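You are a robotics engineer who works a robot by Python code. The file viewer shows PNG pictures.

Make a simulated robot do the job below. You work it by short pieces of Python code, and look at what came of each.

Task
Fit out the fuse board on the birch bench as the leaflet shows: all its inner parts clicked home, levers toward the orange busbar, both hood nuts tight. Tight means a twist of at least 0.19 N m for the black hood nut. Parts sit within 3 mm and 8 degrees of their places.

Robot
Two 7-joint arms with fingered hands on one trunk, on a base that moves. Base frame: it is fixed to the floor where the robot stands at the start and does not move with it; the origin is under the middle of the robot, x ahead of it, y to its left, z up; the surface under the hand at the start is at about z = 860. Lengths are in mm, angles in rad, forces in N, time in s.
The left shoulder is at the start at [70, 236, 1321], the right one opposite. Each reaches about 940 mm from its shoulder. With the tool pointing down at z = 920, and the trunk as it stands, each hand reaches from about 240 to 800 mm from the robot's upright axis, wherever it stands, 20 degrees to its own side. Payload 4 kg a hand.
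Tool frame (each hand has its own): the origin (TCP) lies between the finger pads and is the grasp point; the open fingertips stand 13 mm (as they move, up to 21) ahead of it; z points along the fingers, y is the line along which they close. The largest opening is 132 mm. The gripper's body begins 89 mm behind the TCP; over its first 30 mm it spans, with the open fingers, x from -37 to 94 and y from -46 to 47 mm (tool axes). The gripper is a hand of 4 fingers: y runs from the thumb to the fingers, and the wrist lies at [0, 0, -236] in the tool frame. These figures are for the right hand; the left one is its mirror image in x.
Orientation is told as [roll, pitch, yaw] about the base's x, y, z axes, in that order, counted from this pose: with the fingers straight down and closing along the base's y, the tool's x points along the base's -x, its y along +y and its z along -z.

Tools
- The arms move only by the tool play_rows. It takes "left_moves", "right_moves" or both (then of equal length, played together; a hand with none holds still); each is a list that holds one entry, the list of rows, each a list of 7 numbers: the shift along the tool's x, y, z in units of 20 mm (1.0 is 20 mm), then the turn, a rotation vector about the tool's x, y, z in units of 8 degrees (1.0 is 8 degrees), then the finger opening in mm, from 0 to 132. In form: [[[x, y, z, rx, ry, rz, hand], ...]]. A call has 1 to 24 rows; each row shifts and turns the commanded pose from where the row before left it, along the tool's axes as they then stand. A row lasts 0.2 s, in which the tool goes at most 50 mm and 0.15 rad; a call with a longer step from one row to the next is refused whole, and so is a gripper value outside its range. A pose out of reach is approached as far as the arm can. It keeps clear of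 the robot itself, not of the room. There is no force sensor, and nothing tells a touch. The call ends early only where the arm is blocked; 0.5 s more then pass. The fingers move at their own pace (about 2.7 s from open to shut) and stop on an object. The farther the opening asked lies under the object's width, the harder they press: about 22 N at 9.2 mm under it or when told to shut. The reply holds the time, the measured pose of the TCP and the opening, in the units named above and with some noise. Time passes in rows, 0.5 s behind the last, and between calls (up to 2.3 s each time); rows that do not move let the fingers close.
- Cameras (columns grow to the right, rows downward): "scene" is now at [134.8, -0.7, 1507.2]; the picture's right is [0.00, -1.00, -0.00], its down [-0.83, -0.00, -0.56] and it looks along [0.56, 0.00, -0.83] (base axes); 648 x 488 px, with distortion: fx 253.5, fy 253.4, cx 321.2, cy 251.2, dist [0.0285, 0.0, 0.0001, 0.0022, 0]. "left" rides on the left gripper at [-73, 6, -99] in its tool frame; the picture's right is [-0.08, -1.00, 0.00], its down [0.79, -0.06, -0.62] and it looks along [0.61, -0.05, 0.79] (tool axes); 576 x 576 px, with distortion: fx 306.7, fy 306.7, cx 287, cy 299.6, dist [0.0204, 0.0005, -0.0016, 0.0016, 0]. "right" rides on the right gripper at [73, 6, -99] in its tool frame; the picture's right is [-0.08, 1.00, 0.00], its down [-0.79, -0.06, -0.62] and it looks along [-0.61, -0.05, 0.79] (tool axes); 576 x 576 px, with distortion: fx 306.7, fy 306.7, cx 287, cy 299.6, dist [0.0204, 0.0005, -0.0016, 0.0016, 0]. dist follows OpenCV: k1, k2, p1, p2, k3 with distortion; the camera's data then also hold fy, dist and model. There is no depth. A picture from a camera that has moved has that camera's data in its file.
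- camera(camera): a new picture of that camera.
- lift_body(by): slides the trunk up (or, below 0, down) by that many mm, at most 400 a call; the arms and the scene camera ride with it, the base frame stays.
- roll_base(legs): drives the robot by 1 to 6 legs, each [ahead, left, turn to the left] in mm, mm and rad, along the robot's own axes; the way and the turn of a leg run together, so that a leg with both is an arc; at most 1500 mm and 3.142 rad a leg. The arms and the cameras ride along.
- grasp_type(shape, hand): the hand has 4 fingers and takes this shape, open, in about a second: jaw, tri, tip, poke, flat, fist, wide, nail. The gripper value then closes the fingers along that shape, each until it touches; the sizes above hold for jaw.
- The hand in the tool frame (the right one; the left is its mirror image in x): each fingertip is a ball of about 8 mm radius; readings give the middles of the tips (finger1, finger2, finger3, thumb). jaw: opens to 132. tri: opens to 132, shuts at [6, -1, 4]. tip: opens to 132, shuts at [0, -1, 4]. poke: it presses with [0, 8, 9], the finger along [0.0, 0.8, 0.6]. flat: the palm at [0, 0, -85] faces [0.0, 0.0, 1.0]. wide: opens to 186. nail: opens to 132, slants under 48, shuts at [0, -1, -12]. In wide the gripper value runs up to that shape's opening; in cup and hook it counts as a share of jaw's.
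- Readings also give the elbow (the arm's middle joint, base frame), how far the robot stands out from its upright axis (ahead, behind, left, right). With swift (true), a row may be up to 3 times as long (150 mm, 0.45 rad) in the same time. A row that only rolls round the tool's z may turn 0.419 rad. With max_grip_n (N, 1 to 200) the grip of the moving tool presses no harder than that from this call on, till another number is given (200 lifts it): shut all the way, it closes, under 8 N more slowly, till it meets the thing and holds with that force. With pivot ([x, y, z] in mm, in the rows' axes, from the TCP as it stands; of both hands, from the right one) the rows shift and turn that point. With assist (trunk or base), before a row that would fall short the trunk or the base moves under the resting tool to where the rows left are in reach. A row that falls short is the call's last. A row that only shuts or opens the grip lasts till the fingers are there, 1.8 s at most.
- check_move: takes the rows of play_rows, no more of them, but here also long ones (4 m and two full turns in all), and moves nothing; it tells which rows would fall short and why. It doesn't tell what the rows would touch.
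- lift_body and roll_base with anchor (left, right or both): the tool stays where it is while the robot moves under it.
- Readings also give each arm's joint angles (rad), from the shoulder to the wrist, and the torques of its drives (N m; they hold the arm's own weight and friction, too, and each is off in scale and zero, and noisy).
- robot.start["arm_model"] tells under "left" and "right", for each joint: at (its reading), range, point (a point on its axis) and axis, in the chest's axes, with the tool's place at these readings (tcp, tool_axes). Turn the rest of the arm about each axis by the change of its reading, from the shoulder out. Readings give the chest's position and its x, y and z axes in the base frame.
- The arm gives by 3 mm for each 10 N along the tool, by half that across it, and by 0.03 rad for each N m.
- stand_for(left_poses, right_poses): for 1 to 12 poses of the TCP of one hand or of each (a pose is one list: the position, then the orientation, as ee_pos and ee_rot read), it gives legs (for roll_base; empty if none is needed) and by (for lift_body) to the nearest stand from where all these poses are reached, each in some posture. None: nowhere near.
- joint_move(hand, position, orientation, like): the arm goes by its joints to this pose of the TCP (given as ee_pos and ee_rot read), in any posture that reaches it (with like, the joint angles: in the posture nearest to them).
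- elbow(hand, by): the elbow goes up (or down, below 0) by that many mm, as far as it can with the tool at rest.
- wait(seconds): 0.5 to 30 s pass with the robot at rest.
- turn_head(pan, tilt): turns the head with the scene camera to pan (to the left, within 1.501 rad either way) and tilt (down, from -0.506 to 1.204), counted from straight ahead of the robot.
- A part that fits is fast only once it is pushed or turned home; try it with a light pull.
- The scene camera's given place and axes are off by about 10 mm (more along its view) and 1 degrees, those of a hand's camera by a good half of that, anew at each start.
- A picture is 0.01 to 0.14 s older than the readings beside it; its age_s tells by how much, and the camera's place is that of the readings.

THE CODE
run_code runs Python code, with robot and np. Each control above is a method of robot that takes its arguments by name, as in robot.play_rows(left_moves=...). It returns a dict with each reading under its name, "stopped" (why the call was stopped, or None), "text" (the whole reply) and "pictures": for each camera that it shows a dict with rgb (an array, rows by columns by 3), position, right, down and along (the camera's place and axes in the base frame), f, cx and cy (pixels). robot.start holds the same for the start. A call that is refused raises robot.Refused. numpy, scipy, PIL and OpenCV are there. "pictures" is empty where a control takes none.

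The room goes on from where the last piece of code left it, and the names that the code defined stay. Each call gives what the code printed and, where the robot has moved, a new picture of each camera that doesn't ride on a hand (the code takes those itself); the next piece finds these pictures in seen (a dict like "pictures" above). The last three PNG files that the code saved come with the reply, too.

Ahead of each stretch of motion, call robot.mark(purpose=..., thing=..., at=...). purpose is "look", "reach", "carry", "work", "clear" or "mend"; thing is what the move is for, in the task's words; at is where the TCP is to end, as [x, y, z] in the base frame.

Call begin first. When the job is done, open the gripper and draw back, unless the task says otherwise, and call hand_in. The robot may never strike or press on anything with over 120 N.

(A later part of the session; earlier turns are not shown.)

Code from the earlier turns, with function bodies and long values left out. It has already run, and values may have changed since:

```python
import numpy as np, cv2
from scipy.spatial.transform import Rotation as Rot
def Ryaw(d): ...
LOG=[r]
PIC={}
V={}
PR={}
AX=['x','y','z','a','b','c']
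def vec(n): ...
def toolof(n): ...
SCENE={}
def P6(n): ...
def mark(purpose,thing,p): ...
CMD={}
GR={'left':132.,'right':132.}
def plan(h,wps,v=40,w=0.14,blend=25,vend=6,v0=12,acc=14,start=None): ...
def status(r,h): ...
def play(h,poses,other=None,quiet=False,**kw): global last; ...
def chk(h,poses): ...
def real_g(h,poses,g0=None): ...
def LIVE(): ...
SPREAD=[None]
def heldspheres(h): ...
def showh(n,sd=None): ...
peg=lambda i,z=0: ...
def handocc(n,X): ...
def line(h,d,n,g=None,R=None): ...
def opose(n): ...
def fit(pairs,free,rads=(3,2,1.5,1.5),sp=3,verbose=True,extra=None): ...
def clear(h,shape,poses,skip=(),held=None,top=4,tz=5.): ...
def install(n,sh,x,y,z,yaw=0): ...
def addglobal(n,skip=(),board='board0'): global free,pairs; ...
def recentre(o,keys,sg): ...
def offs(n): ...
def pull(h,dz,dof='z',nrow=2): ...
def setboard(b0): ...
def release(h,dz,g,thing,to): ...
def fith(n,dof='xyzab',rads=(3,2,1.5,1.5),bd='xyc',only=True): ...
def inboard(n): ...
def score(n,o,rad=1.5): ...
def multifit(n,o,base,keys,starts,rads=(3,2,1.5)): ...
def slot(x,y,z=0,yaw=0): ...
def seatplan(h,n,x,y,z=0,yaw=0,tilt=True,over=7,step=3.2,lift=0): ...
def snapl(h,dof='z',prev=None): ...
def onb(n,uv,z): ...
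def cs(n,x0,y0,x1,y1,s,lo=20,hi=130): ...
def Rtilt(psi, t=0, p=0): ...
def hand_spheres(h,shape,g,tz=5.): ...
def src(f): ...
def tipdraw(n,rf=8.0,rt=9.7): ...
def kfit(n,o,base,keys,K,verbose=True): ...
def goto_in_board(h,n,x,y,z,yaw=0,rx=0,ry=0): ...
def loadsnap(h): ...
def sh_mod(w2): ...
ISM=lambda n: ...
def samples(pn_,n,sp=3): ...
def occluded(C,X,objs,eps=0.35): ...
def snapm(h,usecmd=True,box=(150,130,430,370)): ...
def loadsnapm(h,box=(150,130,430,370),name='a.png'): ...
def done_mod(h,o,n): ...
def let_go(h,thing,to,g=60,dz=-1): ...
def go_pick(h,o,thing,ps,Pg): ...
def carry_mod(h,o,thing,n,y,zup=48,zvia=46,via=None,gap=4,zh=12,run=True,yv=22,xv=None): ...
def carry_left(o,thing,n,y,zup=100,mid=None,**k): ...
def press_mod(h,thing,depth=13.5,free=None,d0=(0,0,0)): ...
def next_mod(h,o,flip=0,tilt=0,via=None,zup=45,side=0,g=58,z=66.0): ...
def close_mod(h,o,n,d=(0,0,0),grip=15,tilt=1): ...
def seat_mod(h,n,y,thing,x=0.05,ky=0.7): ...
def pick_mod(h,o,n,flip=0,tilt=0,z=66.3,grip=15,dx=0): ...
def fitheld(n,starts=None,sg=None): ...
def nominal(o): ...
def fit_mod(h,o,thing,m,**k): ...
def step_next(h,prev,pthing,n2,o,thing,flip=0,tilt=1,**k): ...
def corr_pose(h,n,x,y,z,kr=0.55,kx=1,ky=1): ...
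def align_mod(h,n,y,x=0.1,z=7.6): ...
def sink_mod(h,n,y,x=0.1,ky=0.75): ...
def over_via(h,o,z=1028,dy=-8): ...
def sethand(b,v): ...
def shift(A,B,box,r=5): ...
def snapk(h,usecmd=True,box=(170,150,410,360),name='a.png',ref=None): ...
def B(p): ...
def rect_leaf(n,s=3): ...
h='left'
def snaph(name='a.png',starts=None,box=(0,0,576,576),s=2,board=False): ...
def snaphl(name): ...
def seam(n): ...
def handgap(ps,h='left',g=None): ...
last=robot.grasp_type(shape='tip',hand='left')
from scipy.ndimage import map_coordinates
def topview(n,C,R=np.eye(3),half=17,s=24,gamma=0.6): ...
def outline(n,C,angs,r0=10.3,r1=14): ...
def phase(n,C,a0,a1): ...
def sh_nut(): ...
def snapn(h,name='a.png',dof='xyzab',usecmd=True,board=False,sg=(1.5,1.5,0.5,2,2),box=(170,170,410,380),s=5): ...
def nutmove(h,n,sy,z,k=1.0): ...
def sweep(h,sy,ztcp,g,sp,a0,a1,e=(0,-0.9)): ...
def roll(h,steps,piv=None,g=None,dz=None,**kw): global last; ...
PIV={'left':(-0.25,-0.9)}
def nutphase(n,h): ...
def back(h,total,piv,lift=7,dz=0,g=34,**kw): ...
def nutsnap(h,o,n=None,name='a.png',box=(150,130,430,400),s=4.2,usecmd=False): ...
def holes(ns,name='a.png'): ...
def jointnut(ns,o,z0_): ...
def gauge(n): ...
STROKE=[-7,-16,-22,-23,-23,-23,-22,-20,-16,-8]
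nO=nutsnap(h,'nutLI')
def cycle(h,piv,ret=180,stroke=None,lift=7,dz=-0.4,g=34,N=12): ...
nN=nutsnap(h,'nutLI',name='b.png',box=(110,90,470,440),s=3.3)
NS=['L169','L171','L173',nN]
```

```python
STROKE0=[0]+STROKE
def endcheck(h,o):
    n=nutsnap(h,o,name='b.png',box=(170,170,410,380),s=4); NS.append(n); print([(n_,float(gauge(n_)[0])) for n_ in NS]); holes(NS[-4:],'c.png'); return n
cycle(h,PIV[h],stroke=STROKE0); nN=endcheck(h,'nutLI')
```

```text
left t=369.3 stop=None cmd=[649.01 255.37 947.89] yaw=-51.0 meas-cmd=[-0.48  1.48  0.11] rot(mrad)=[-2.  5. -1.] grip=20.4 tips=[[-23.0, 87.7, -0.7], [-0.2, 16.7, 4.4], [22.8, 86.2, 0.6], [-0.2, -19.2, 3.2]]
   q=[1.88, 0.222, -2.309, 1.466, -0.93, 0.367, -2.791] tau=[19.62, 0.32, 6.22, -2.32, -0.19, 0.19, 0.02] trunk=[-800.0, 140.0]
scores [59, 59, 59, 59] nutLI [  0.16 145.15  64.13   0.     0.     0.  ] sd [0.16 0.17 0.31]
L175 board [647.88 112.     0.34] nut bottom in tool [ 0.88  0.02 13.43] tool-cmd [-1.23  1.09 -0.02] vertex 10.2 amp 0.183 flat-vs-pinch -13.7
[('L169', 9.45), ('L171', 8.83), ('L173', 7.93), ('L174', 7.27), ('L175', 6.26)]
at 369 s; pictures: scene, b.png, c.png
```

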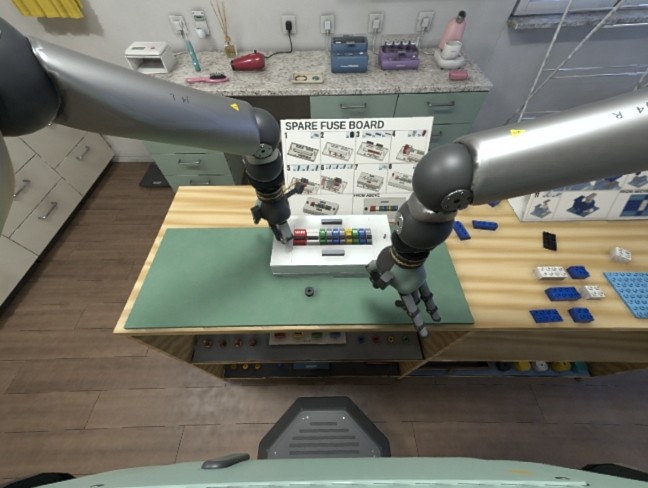

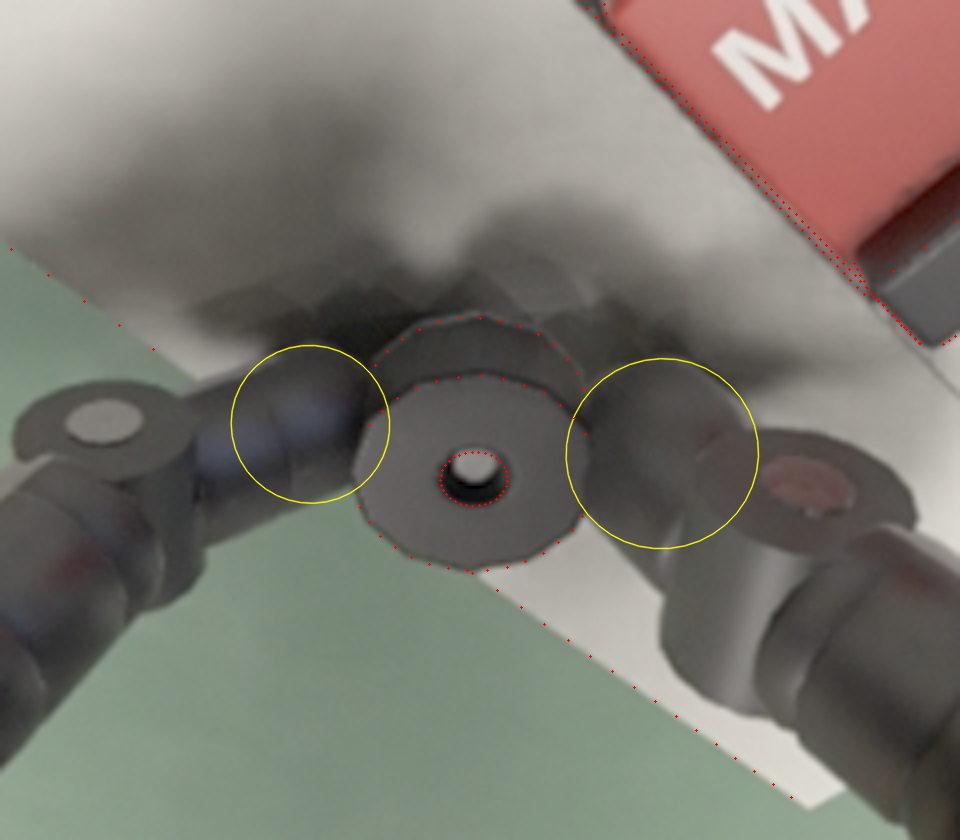

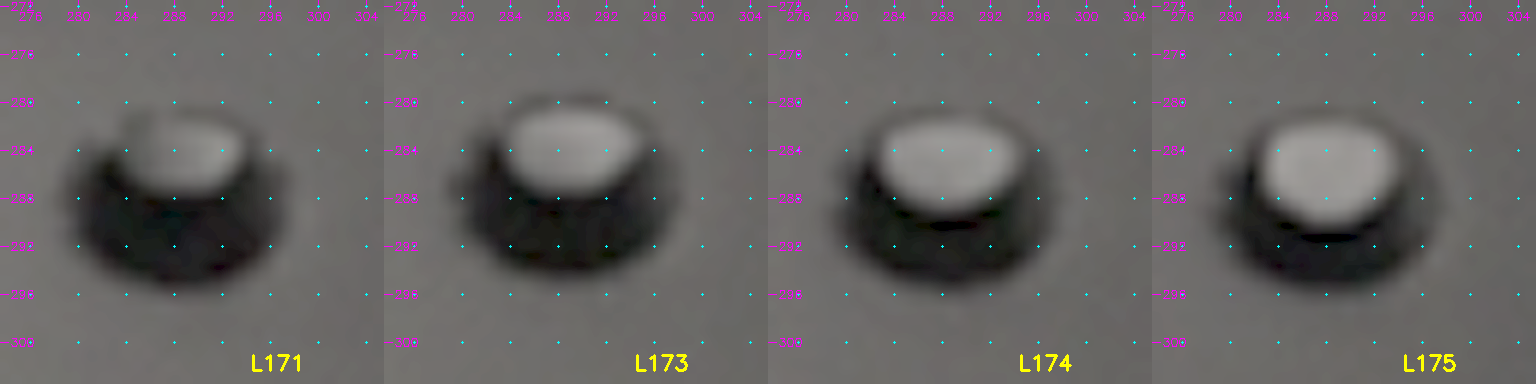

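```python
def roll(h,steps,piv=None,g=None,dz=None,sh=None,**kw):
    """steps: degrees of yaw (negative = clockwise from above), about the pivot (tool axes); dz: lifts per row; sh: {row: bench shift}"""
    global last
    g=[GR[h] if g is None else g]*len(steps) if np.ndim(g)==0 else g; dz=dz or [0]*len(steps); sh=sh or {}
    P,R=CMD[h]; pv=np.array([0,0,0.]) if piv is None else np.array([piv[0],piv[1],0.]); C=P+R@pv; rows=[]
    for i,(s,z,a) in enumerate(zip(steps,dz,g)):
        d=np.array([0,0,-z],float)+(R.T@np.array(sh[i],float) if i in sh else 0); rows.append([float(x) for x in np.r_[d/20,0,0,-s/8,a]])
        C=C+R@d; R=R@Rot.from_euler('z',-s,degrees=True).as_matrix()
    if piv is not None: kw['pivot']=[float(piv[0]),float(piv[1]),0.]
    r=robot.play_rows(**{f'{h}_moves':[rows]},**kw); last=r; LOG.append(r)
    CMD[h]=(C-R@pv,R); GR[h]=g[-1]
    if r['stopped']: print('STOPPED',r['text'])
    status(r,h); return r
def cycle(h,piv,ret=180,stroke=None,lift=7,dz=-0.4,g=34,N=12,shift=None):
    stroke=stroke or STROKE0; n=int(np.ceil((ret-28)/23.5)); s=(ret-28)/n
    st=[0,6,8]+[s]*n+[8,6]+[0]+stroke; gg=[g]*(5+n)+[0]*(1+len(stroke)); zz=[0,0.57*lift,0.43*lift]+[0]*n+[-0.43*lift,-0.57*lift+dz]+[0]*(1+len(stroke))
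    return roll(h,st,piv=piv,g=gg,dz=zz,sh={2:shift} if shift is not None else None,max_grip_n=N)
cycle(h,PIV[h],shift=(0,1.0,0),dz=-0.3); nN=endcheck(h,'nutLI')
```

```text
left t=375.7 stop=None cmd=[649.01 256.37 947.59] yaw=-51.0 meas-cmd=[-0.23  0.66  0.41] rot(mrad)=[-3. -1. -6.] grip=20.5 tips=[[-22.8, 77.8, 3.7], [-0.2, 16.7, 4.4], [23.2, 82.0, 2.7], [-0.2, -19.2, 3.2]]
   q=[1.868, 0.234, -2.288, 1.47, -0.948, 0.346, -2.806] tau=[19.56, 1.46, 6.2, -1.53, -0.62, 0.33, 0.01] trunk=[-800.0, 140.0]
scores [58, 58, 58, 58] nutLI [  0.31 145.29  63.6    0.     0.     0.  ] sd [0.16 0.17 0.32]
L176 board [647.77 112.09   0.41] nut bottom in tool [ 1.29 -0.37 14.34] tool-cmd [-0.87  0.26  0.66] vertex 10.4 amp 0.174 flat-vs-pinch -13.2
[('L169', 9.45), ('L171', 8.83), ('L173', 7.93), ('L174', 7.27), ('L175', 6.26), ('L176', 5.51)]
at 376 s; pictures: scene, b.png, c.png
```

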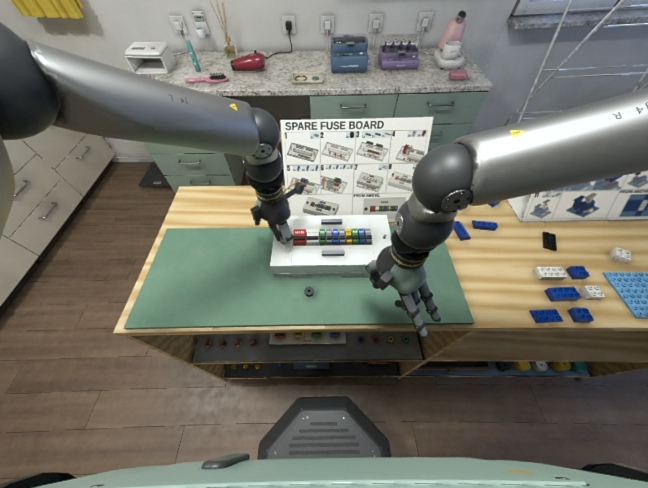

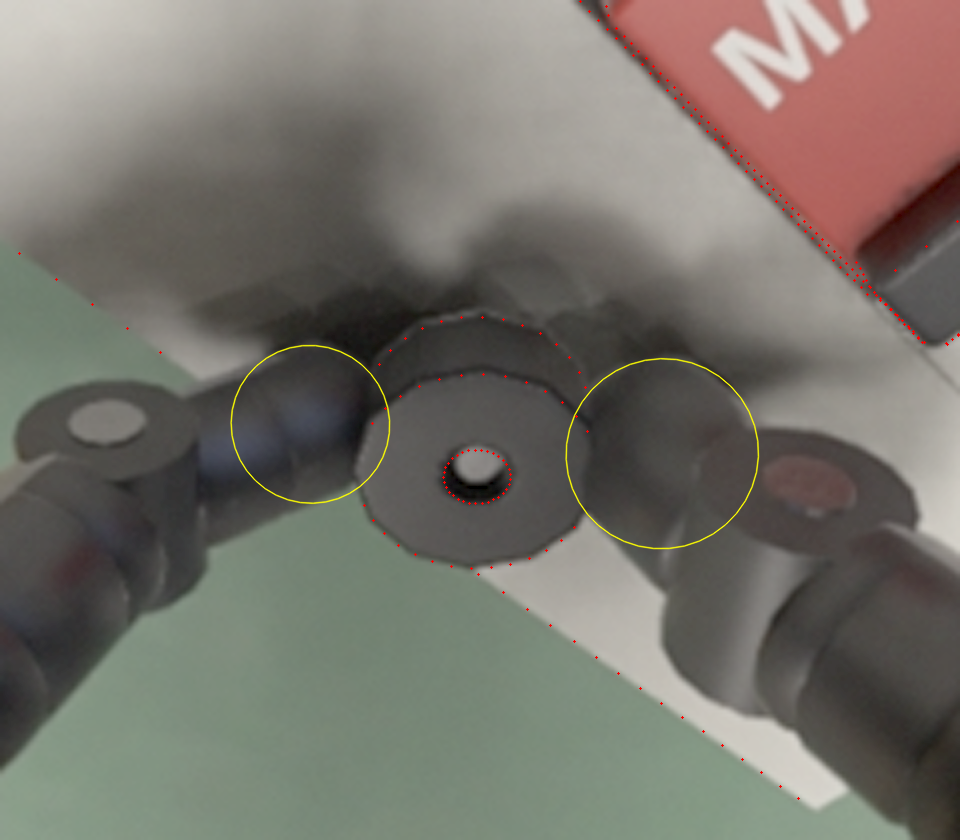

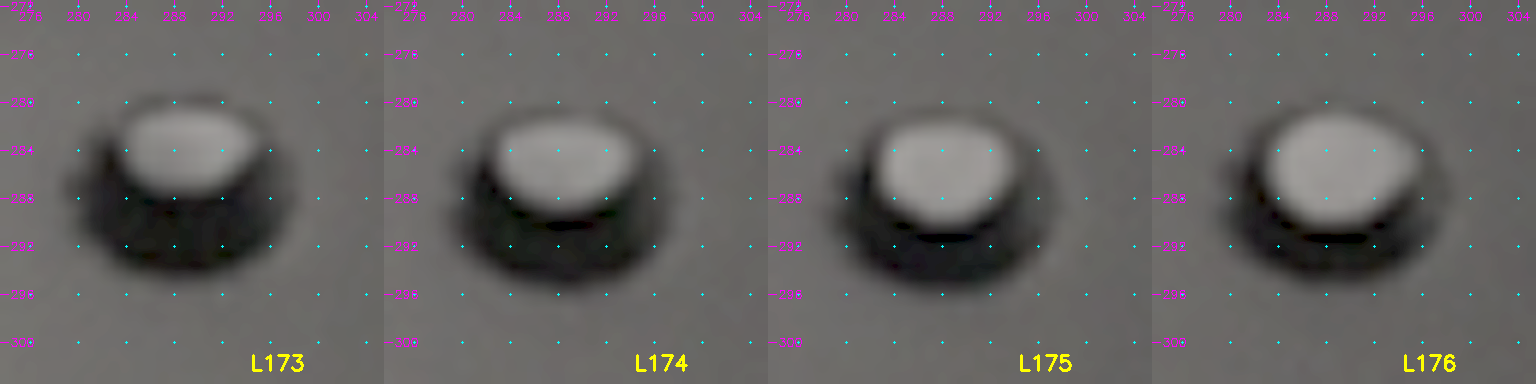

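```python
def mkstroke(total):
    n=int(np.ceil((total-46)/23.3)); return [0,-7,-16]+[-(total-46)/n]*n+[-15,-8]
cycle(h,PIV[h],ret=166,stroke=mkstroke(166),shift=(0.2,-1.3,0),dz=-0.3); nN=endcheck(h,'nutLI')
```

```text
left t=381.9 stop=None cmd=[649.21 255.07 947.29] yaw=-51.0 meas-cmd=[-0.84  2.25  1.31] rot(mrad)=[-1.  3. -9.] grip=20.4 tips=[[-22.7, 84.1, 1.8], [0.2, 15.9, 5.7], [23.7, 78.1, 4.5], [-0.2, -19.2, 3.2]]
   q=[1.883, 0.215, -2.327, 1.47, -0.911, 0.368, -2.787] tau=[19.47, -0.55, 7.69, -2.62, 0.54, 0.18, 0.02] trunk=[-800.0, 140.0]
scores [63, 63, 62, 63] nutLI [  0.33 145.27  63.43   0.     0.     0.  ] sd [0.16 0.16 0.31]
L177 board [648.54 112.21   0.37] nut bottom in tool [ 0.53 -0.22 14.55] tool-cmd [-0.73  2.12  1.  ] vertex 16.9 amp 0.127 flat-vs-pinch -6.5
[('L169', 9.45), ('L171', 8.83), ('L173', 7.93), ('L174', 7.27), ('L175', 6.26), ('L176', 5.51), ('L177', 5.18)]
at 382 s; pictures: scene, b.png, c.png
```

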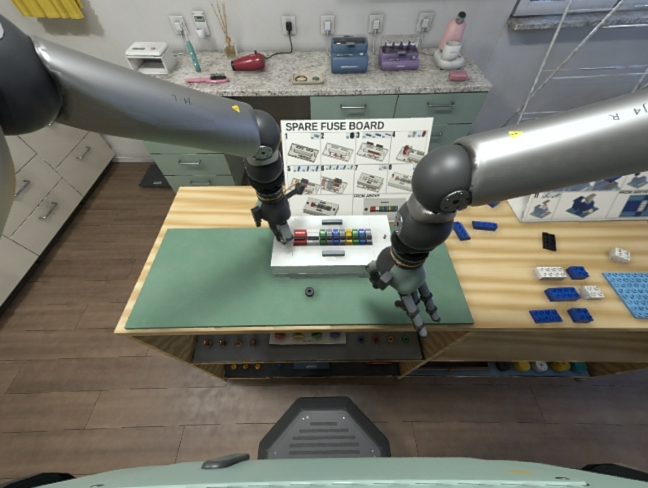

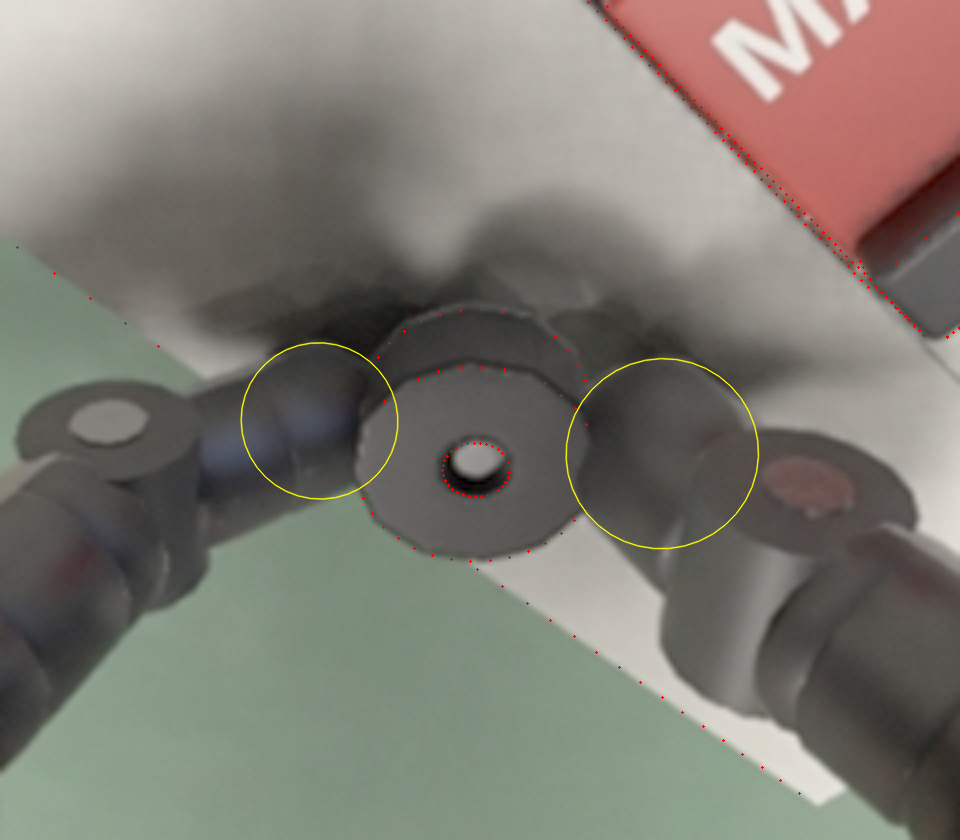

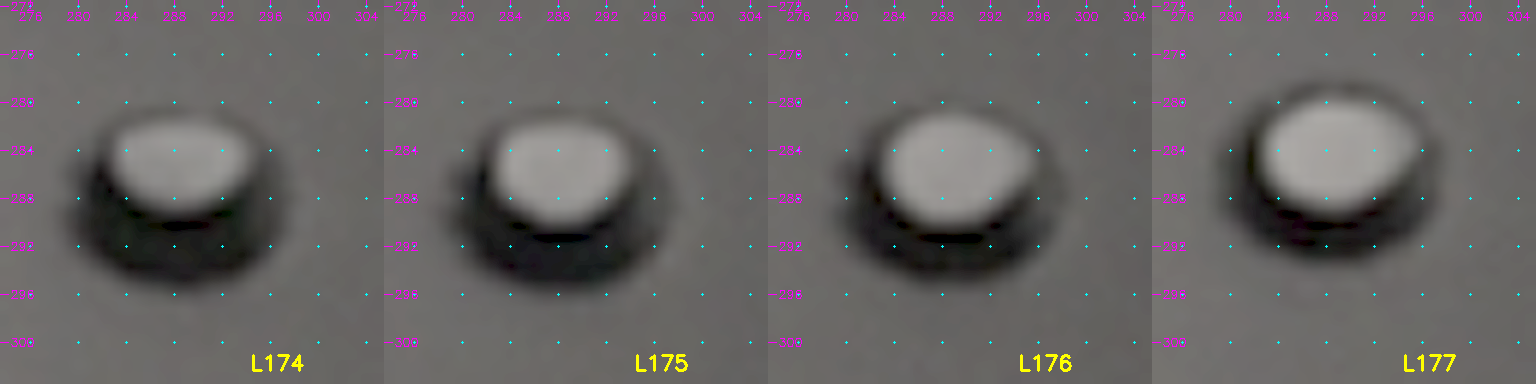

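```python
cycle(h,PIV[h],ret=177,stroke=mkstroke(177),shift=(0,0.5,0),dz=0); nN=endcheck(h,'nutLI')
```

```text
left t=388.4 stop=None cmd=[649.21 255.57 947.29] yaw=-51.0 meas-cmd=[-0.73  0.11  2.01] rot(mrad)=[-2.  2.  1.] grip=20.9 tips=[[-22.4, 77.4, 3.7], [0.0, 16.7, 5.4], [23.7, 78.1, 4.5], [-0.2, -19.2, 3.2]]
   q=[1.883, 0.222, -2.309, 1.471, -0.929, 0.363, -2.784] tau=[19.92, 1.0, 5.48, -2.65, -0.77, 0.25, 0.03] trunk=[-800.0, 140.0]
scores [59, 59, 57, 59] nutLI [  0.62 145.5   63.21   0.     0.     0.  ] sd [0.16 0.16 0.31]
L178 board [647.61 111.79   0.35] nut bottom in tool [ 2.19  0.02 15.28] tool-cmd [-0.48  0.02  1.51] vertex 29.6 amp 0.147 flat-vs-pinch 5.6
[('L169', 9.45), ('L171', 8.83), ('L173', 7.93), ('L174', 7.27), ('L175', 6.26), ('L176', 5.51), ('L177', 5.18), ('L178', 4.32)]
at 388 s; pictures: scene, b.png, c.png
```

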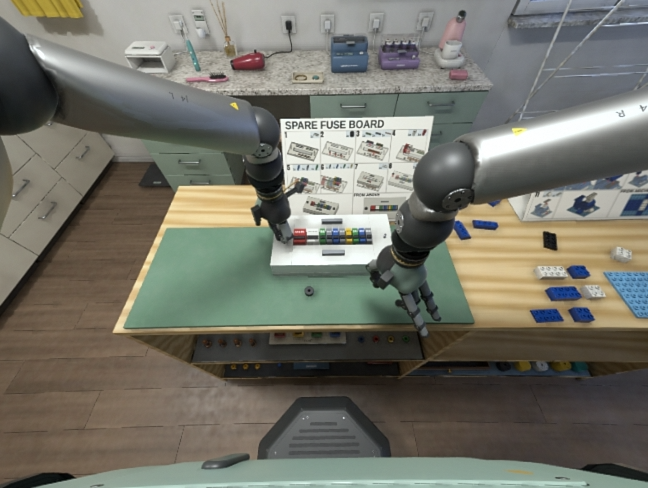

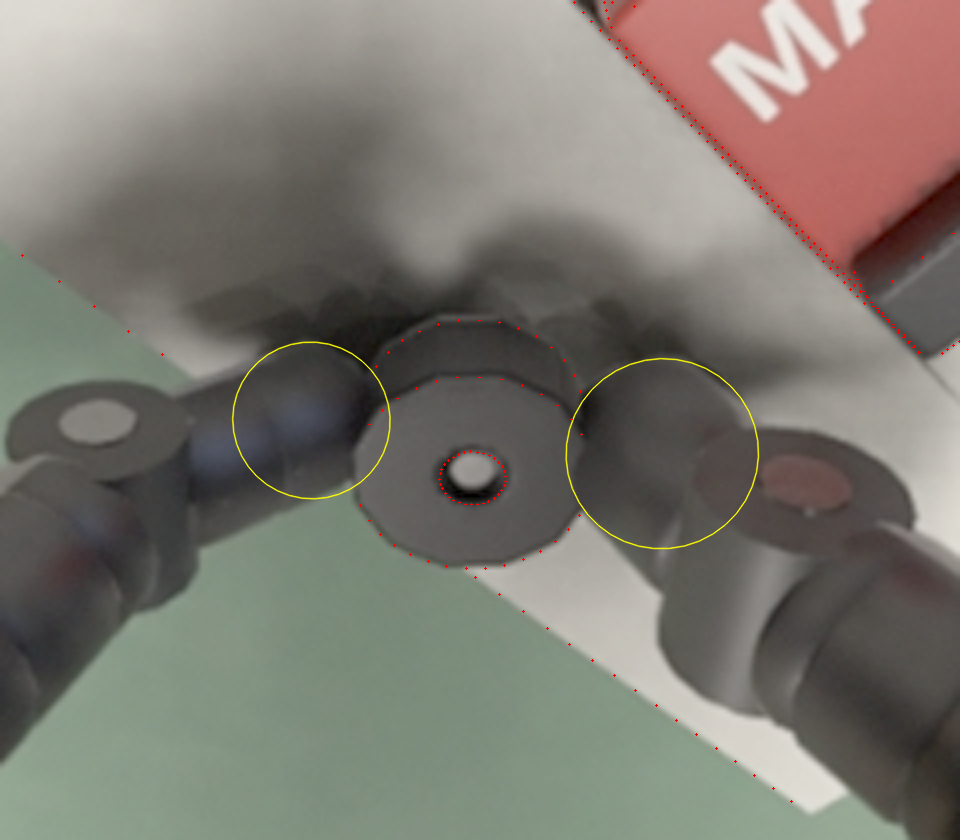

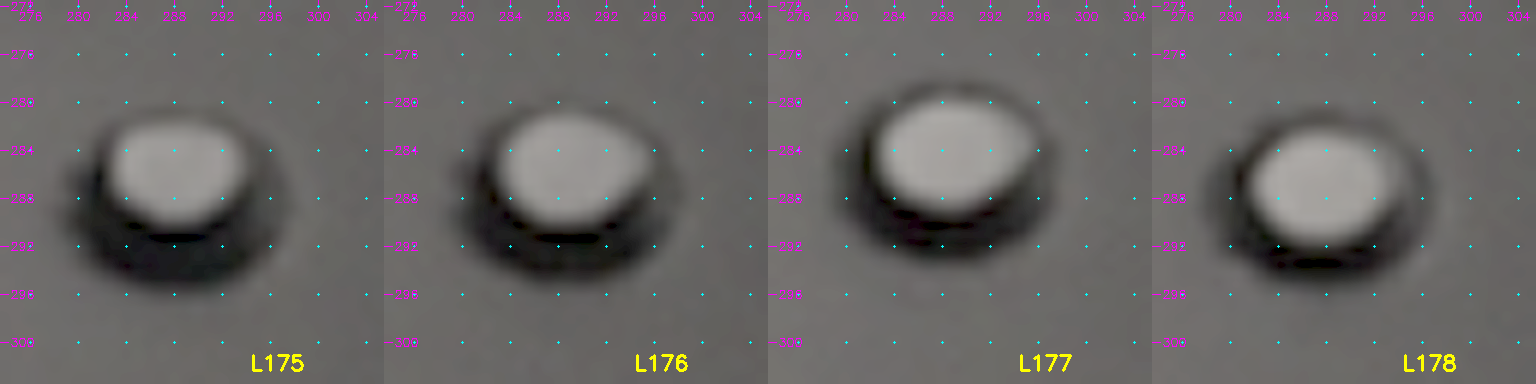

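```python
def back(h,total,piv,lift=7,dz=0,g=34,shift=None,**kw):
    n=int(np.ceil((total-28)/23.5)); s=(total-28)/n
    return roll(h,[0,6,8]+[s]*n+[8,6],piv=piv,g=g,dz=[0,0.57*lift,0.43*lift]+[0]*n+[-0.43*lift,-0.57*lift+dz],sh={2:shift} if shift is not None else None,**kw)
back(h,185.5,PIV[h],shift=(0.2,-0.4,0),dz=-0.3); nO=nutsnap(h,'nutLI'); jointnut([nN,nO],'nutLI',63.2)
```

```text
left t=392.1 stop=None cmd=[648.4  253.6  946.99] yaw=134.5 meas-cmd=[-1.35  1.62  2.31] rot(mrad)=[-0. -1.  4.] grip=33.0 tips=[[-23.5, 102.8, -12.0], [-0.2, 23.6, 5.0], [23.5, 103.1, -12.4], [-0.5, -27.5, 4.4]]
   q=[1.696, 0.312, -1.991, 1.401, -1.211, 0.178, 0.298] tau=[19.33, 1.08, 7.85, -1.36, -0.2, 0.12, 0.1] trunk=[-800.0, 140.0]
scores [59, 59, 59, 59] nutLI [  0.26 145.39  62.94   0.     0.     0.  ] sd [0.17 0.16 0.32]
L179 board [648.75 110.7    0.44] nut bottom in tool [-0.63 -1.16 15.49] tool-cmd [-0.96  1.23  1.75] vertex 1.6 amp 0.177 flat-vs-pinch 1.9
['L178', 'L179'] nut [  0.19 145.19  62.66] hood [ 0.07 -0.32 20.92  0.02] gap 0.69 sd 0.1 0.09 [array([ 0.02, -0.91, -0.21,  2.87, -0.63,  0.81]), array([ 0.15,  0.57, -0.17, -0.68,  4.23, -0.6 ])]
at 392 s; pictures: scene, a.png
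```

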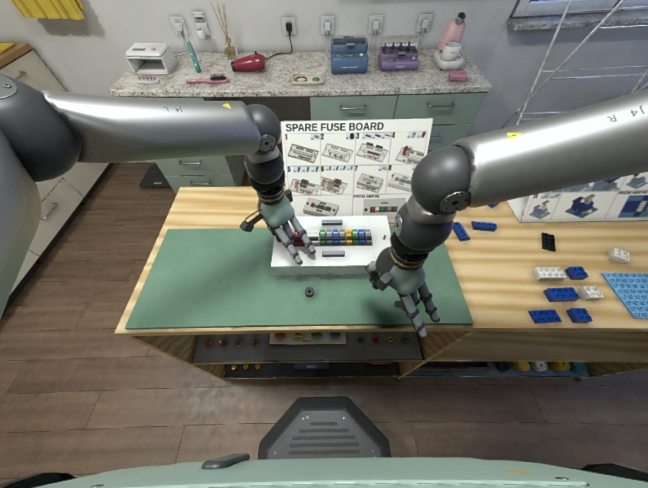

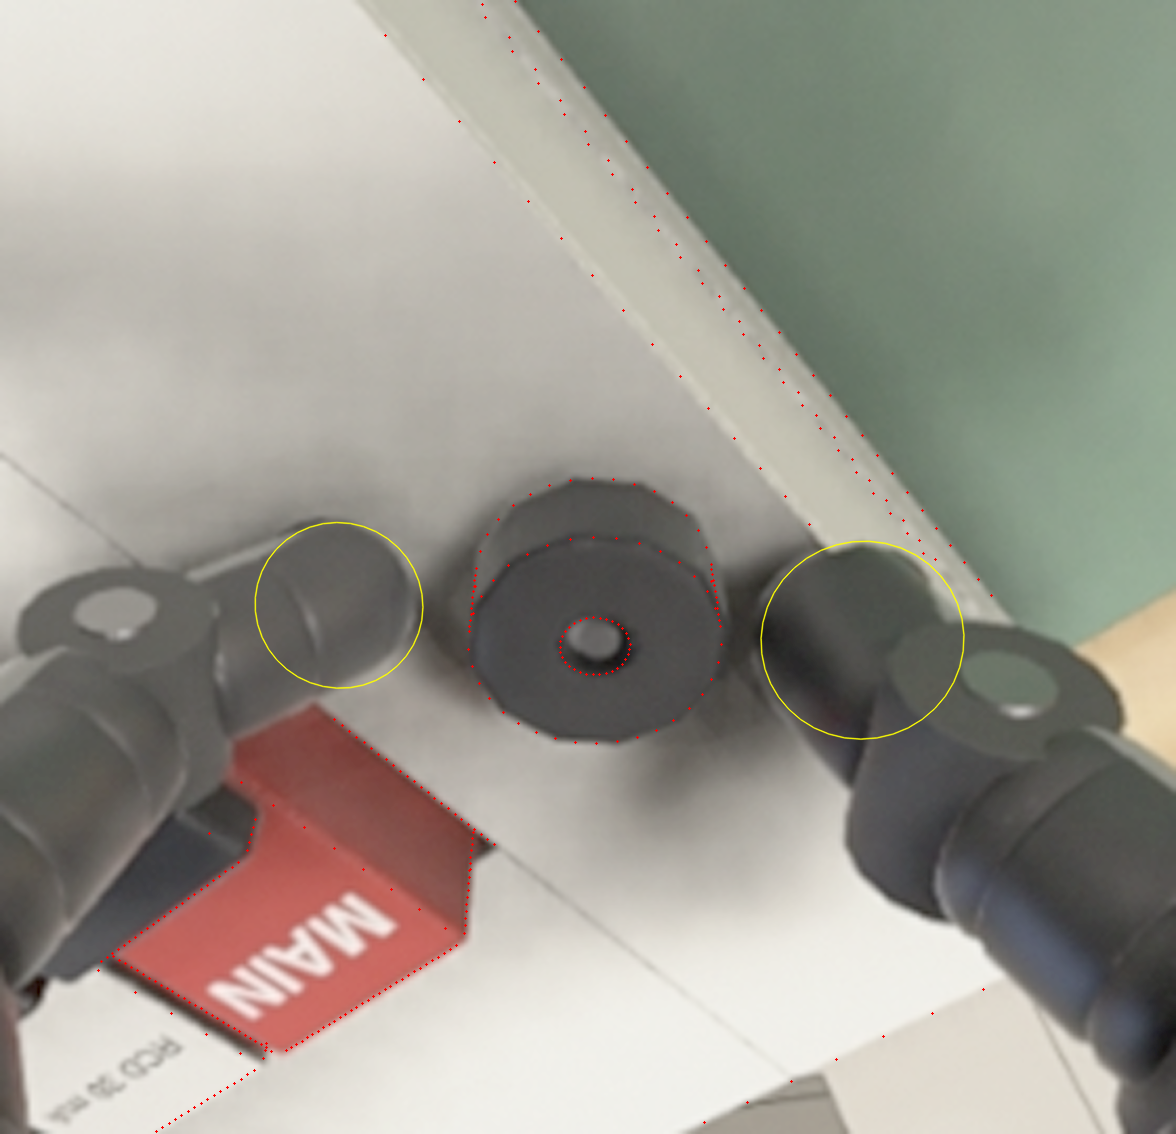

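```python
V['hoodI.x'],V['hoodI.y'],V['hoodI.z'],V['hoodI.c']=0.1,-0.3,20.95,0.0
roll(h,[0,0,0],g=[0,0,0],dz=[1.5,0,0],max_grip_n=200)
nC=nutsnap(h,'nutLI',name='a.png',box=(170,170,410,380),s=4)
roll(h,[-8,-18,-20,-14],piv=PIV[h]); nN=nutsnap(h,'nutLI',name='b.png',box=(170,170,410,380),s=4)
```

```text
left t=393.2 stop=None cmd=[648.4  253.6  948.49] yaw=134.5 meas-cmd=[0.02 2.27 0.81] rot(mrad)=[ 5. -1.  4.] grip=18.8 tips=[[-22.6, 100.3, -9.2], [-0.5, 15.7, 5.2], [22.5, 100.1, -9.8], [0.0, -19.0, 3.8]]
   q=[1.698, 0.312, -1.991, 1.401, -1.215, 0.178, 0.297] tau=[19.59, -0.73, 8.64, -0.82, 0.06, 0.24, 0.05] trunk=[-805.0, 135.0]
scores [45, 45, 45, 45] nutLI [  0.16 145.3   62.74   0.     0.     0.  ] sd [0.18 0.17 0.34]
L180 board [648.79 110.91   0.44] nut bottom in tool [-0.35 -0.27 15.75] tool-cmd [-0.53  2.13  0.31] vertex 29.9 amp 0.121 flat-vs-pinch 0.2
left t=394.9 stop=None cmd=[647.94 254.41 948.49] yaw=74.5 meas-cmd=[-0.05  1.81  0.41] rot(mrad)=[ 2.  2. -3.] grip=19.5 tips=[[-23.3, 81.3, 3.3], [-0.5, 15.7, 5.2], [22.7, 79.7, 2.1], [-0.1, -17.9, 2.7]]
   q=[1.805, 0.265, -2.176, 1.443, -1.059, 0.286, -0.67] tau=[20.98, 0.51, 9.43, -2.75, 0.34, 0.08, 0.12] trunk=[-805.0, 135.0]
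scores [47, 47, 47, 47] nutLI [  0.17 145.26  62.02   0.     0.     0.  ] sd [0.1  0.21 0.33]
L181 board [648.66 110.66   0.41] nut bottom in tool [-0.15 -0.33 15.66] tool-cmd [-0.49  1.45 -0.5 ] vertex 26.1 amp 0.164 flat-vs-pinch -3.2
at 395 s; pictures: scene, a.png, b.png
```

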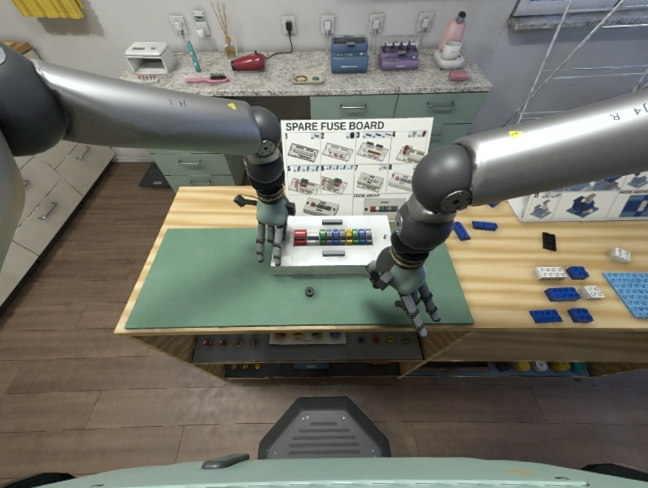

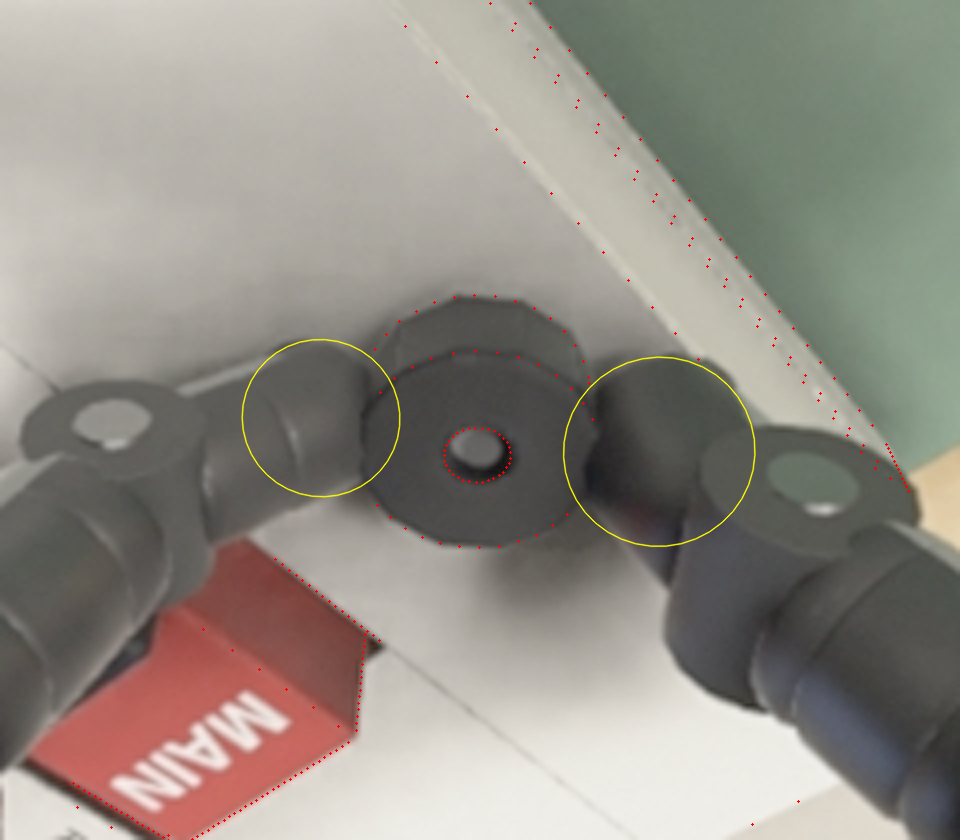

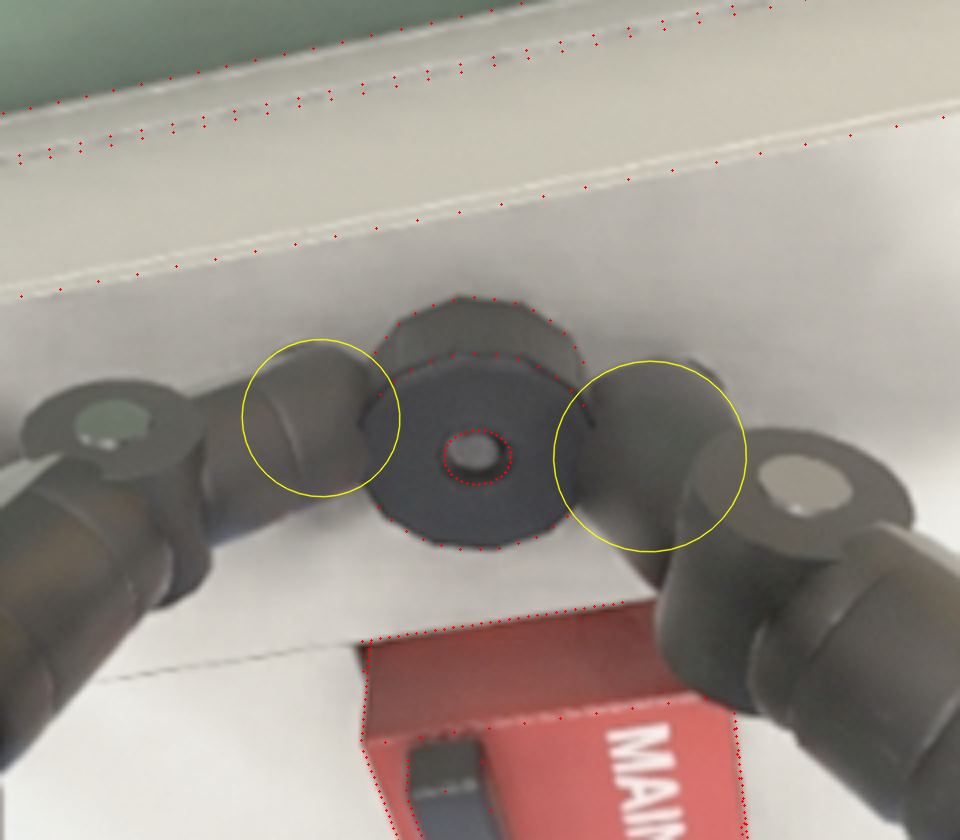

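```python
roll(h,[-8,-18,-20,-14],piv=PIV[h]); nN=nutsnap(h,'nutLI',name='b.png',box=(170,170,410,380),s=4)
```

```text
left t=396.2 stop=None cmd=[648.4  255.22 948.49] yaw=14.5 meas-cmd=[-1.04  1.67 -0.09] rot(mrad)=[ 4.  5. -2.] grip=19.6 tips=[[-23.3, 81.3, 3.3], [-0.5, 15.7, 5.2], [22.7, 79.7, 2.1], [-0.1, -17.9, 2.7]]
   q=[1.805, 0.262, -2.189, 1.442, -1.047, 0.291, -1.714] tau=[22.73, -0.09, 9.76, -3.33, 0.4, -0.4, 0.09] trunk=[-805.0, 135.0]
scores [37, 37, 37, 38] nutLI [  0.2  145.22  62.05   0.     0.     0.  ] sd [0.22 0.15 0.38]
L182 board [649.18 111.1    0.42] nut bottom in tool [-0.35 -0.44 15.71] tool-cmd [-0.48  1.39 -0.41] vertex 26.3 amp 0.169 flat-vs-pinch -3.1
at 396 s; pictures: scene, b.png
```

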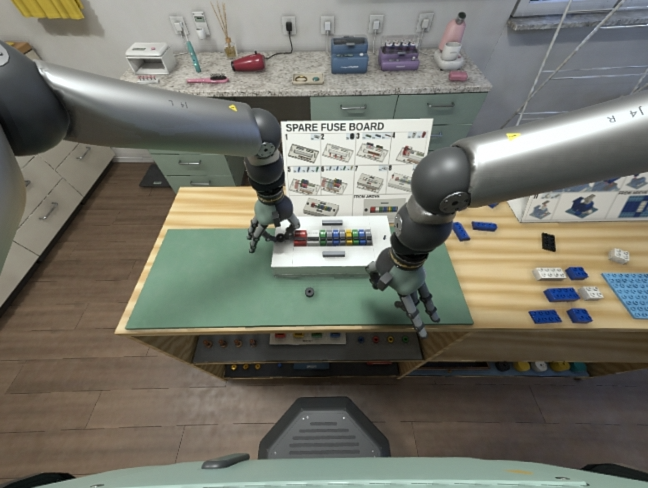

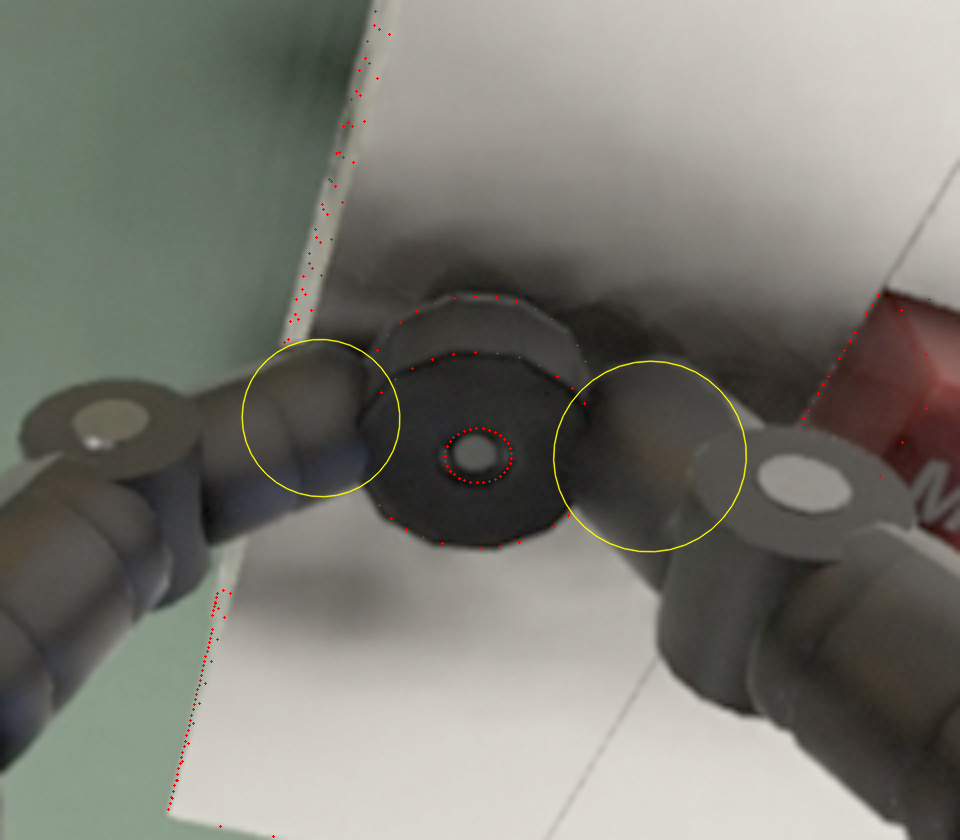

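```python
roll(h,[-9,-20,-22,-14],piv=PIV[h]); nN=endcheck(h,'nutLI')
```

```text
left t=397.3 stop=None cmd=[649.41 255.18 948.49] yaw=-50.5 meas-cmd=[-0.65  2.59 -0.19] rot(mrad)=[6. 4. 8.] grip=19.0 tips=[[-23.3, 81.3, 3.3], [0.2, 16.8, 5.5], [22.7, 79.7, 2.1], [0.2, -18.6, 2.7]]
   q=[1.866, 0.225, -2.29, 1.459, -0.953, 0.353, -2.784] tau=[23.31, -0.23, 9.49, -4.03, 0.79, -0.26, -0.28] trunk=[-805.0, 135.0]
scores [57, 57, 57, 57] nutLI [  0.13 145.12  62.55   0.     0.     0.  ] sd [0.16 0.16 0.31]
L183 board [648.41 112.3    0.41] nut bottom in tool [ 0.4  -0.23 15.46] tool-cmd [-1.44  1.94 -0.17] vertex 5.5 amp 0.176 flat-vs-pinch 10.6
[('L169', 9.45), ('L171', 8.83), ('L173', 7.93), ('L174', 7.27), ('L175', 6.26), ('L176', 5.51), ('L177', 5.18), ('L178', 4.32), ('L183', 3.9)]
at 397 s; pictures: scene, b.png, c.png
```

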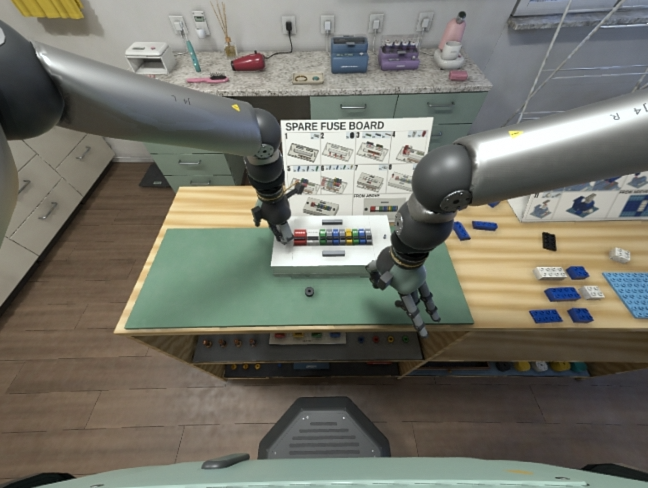

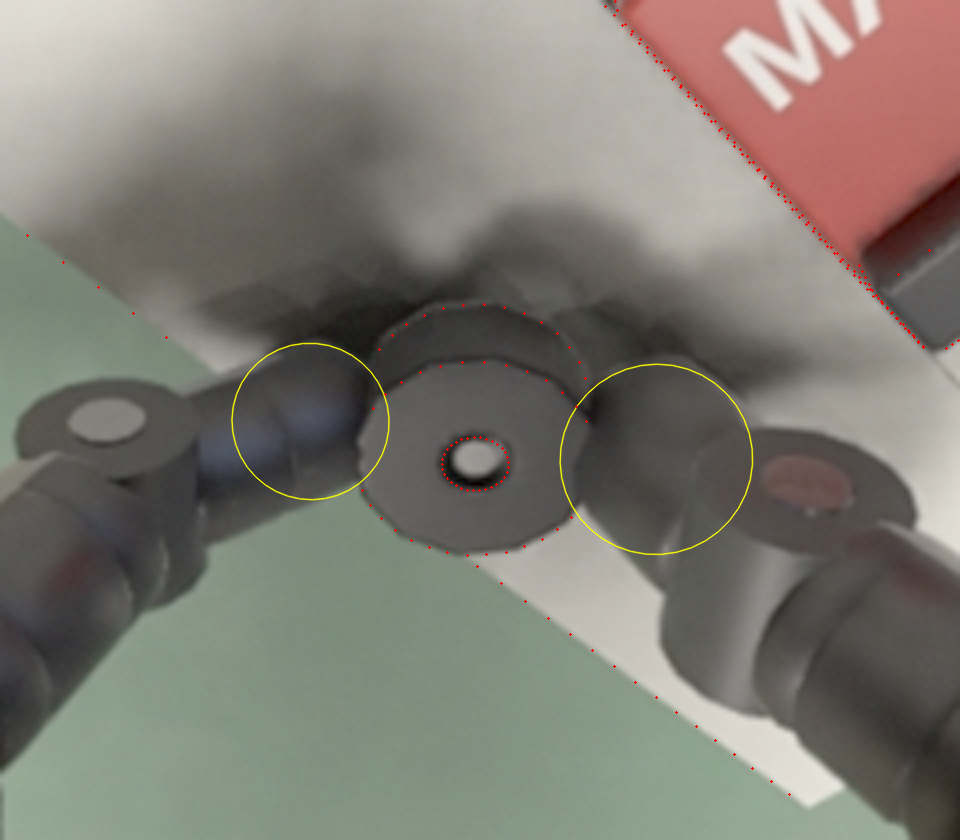

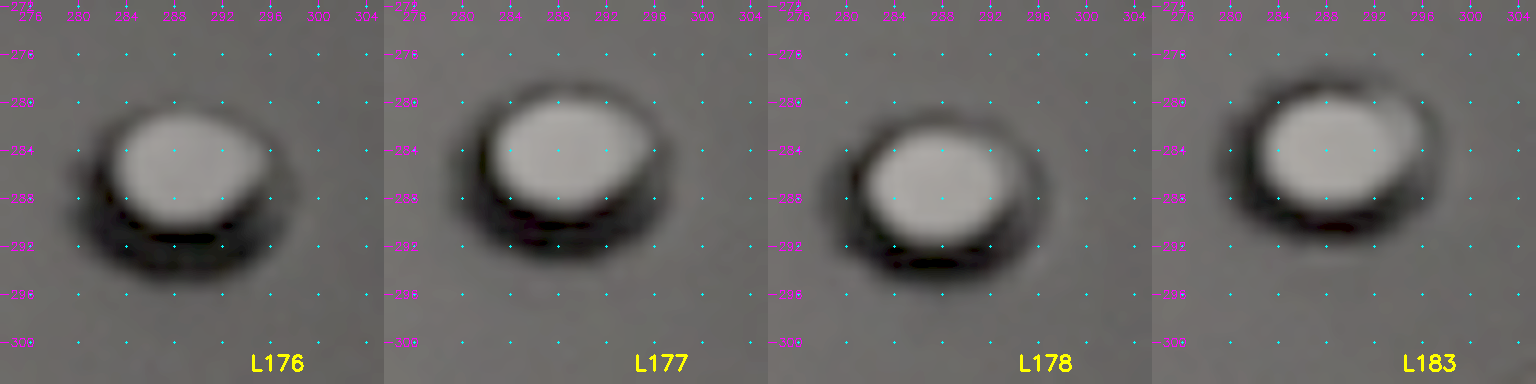

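```python
c_=robot.camera(camera='left'); print([k for k in c_])
for i in range(8):
    c_=robot.camera(camera='left')
    if 'left_joint torques' in c_: print(c_['time'],c_['left_joint torques'])
print('free j7 torques',[r['left_joint torques'][6] for r in LOG[-22:]])
print([round(float(Rot.from_matrix(toolof(n_)[0]@PIC[n_]['cmd'][1].T).as_rotvec()[2]*1000),1) for n_ in ['L173','L174','L175','L176','L177','L178','L181','L182','L183']])
```

```text
['stopped', 'text', 'taken', 'pictures']
free j7 torques [0.06, 0.19, 0.09, 0.13, 0.06, 0.07, 0.16, 0.13, 0.12, 0.14, 0.08, 0.08, 0.05, 0.02, 0.01, 0.02, 0.03, 0.1, 0.05, 0.12, 0.09, -0.28]
[-3.5, -3.4, -2.3, -7.6, -9.7, 1.6, -4.0, -2.5, 7.6]
at 397 s; pictures: none, as the robot has not moved
```

```python
V['nutLI.x'],V['nutLI.y'],V['nutLI.z']=0,144.93,62.1
P0,R0_=CMD[h]; Pk=np.array([560.,410,1030]); mark('clear','black hood nut',Pk)
play(h,[(P0,R0_,38)])
nO=nutsnap(h,'nutLI',name='b.png',box=(170,170,410,380),s=4)
wp=[(P0+[0,0,22],R0_,38,14),(P0+[-10,24,58],Ryaw(-38),58,28),(Pk,Ryaw(5),58)]
ps=plan(h,wp,v0=6,vend=8,w=0.145); SPREAD[0]=100; c_=clear(h,'tip',[(p+[-0.8,1.5,0.3],r,g) for p,r,g in real_g(h,ps)],top=4); SPREAD[0]=None; k_=chk(h,ps); print(len(ps),c_,k_[:50])
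if k_.startswith('every') and c_[0][1][0]>3 and last['left_grip_width']>34: play(h,ps)
```

```text
left t=399.0 stop=None cmd=[649.41 255.18 948.49] yaw=-50.5 meas-cmd=[-0.43  2.24 -0.09] rot(mrad)=[ 5.  3. -1.] grip=39.7 tips=[[-23.9, 101.8, -11.5], [-0.6, 26.3, 4.7], [23.1, 102.4, -12.4], [0.5, -28.8, 3.1]]
   q=[1.866, 0.223, -2.292, 1.459, -0.951, 0.354, -2.789] tau=[20.91, 0.79, 7.7, -3.04, 0.03, -0.09, 0.12] trunk=[-805.0, 135.0]
scores [77, 77, 77, 77] nutLI [  0.28 145.11  62.73   0.     0.     0.  ] sd [0.14 0.15 0.28]
L184 board [648.31 112.41   0.35] nut bottom in tool [ 0.82 -0.14 15.49] tool-cmd [-1.04  1.68  0.04] vertex 6.1 amp 0.162 flat-vs-pinch 11.6
11 [('nutLI', (8.4, 'midtip')), ('mainI', (11.2, 'thumbtip')), ('hoodI', (14.0, 'midtip')), ('board', (18.5, 'thumbtip'))] every row is in reach
left fingertips at the last 
left t=401.6 stop=None cmd=[ 560.  410. 1030.] yaw=5.0 meas-cmd=[0.4  1.93 2.4 ] rot(mrad)=[-1.  2. -5.] grip=57.1 tips=[[-23.1, 103.1, -12.1], [0.9, 36.4, 4.8], [22.8, 103.1, -12.4], [-0.3, -37.7, 3.6]]
   q=[2.091, 0.778, -2.225, 1.93, -1.187, 0.243, -1.986] tau=[16.41, -4.38, 8.92, -2.21, -0.05, 0.01, 0.06] trunk=[-805.0, 135.0]
at 402 s; pictures: scene, b.png
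```

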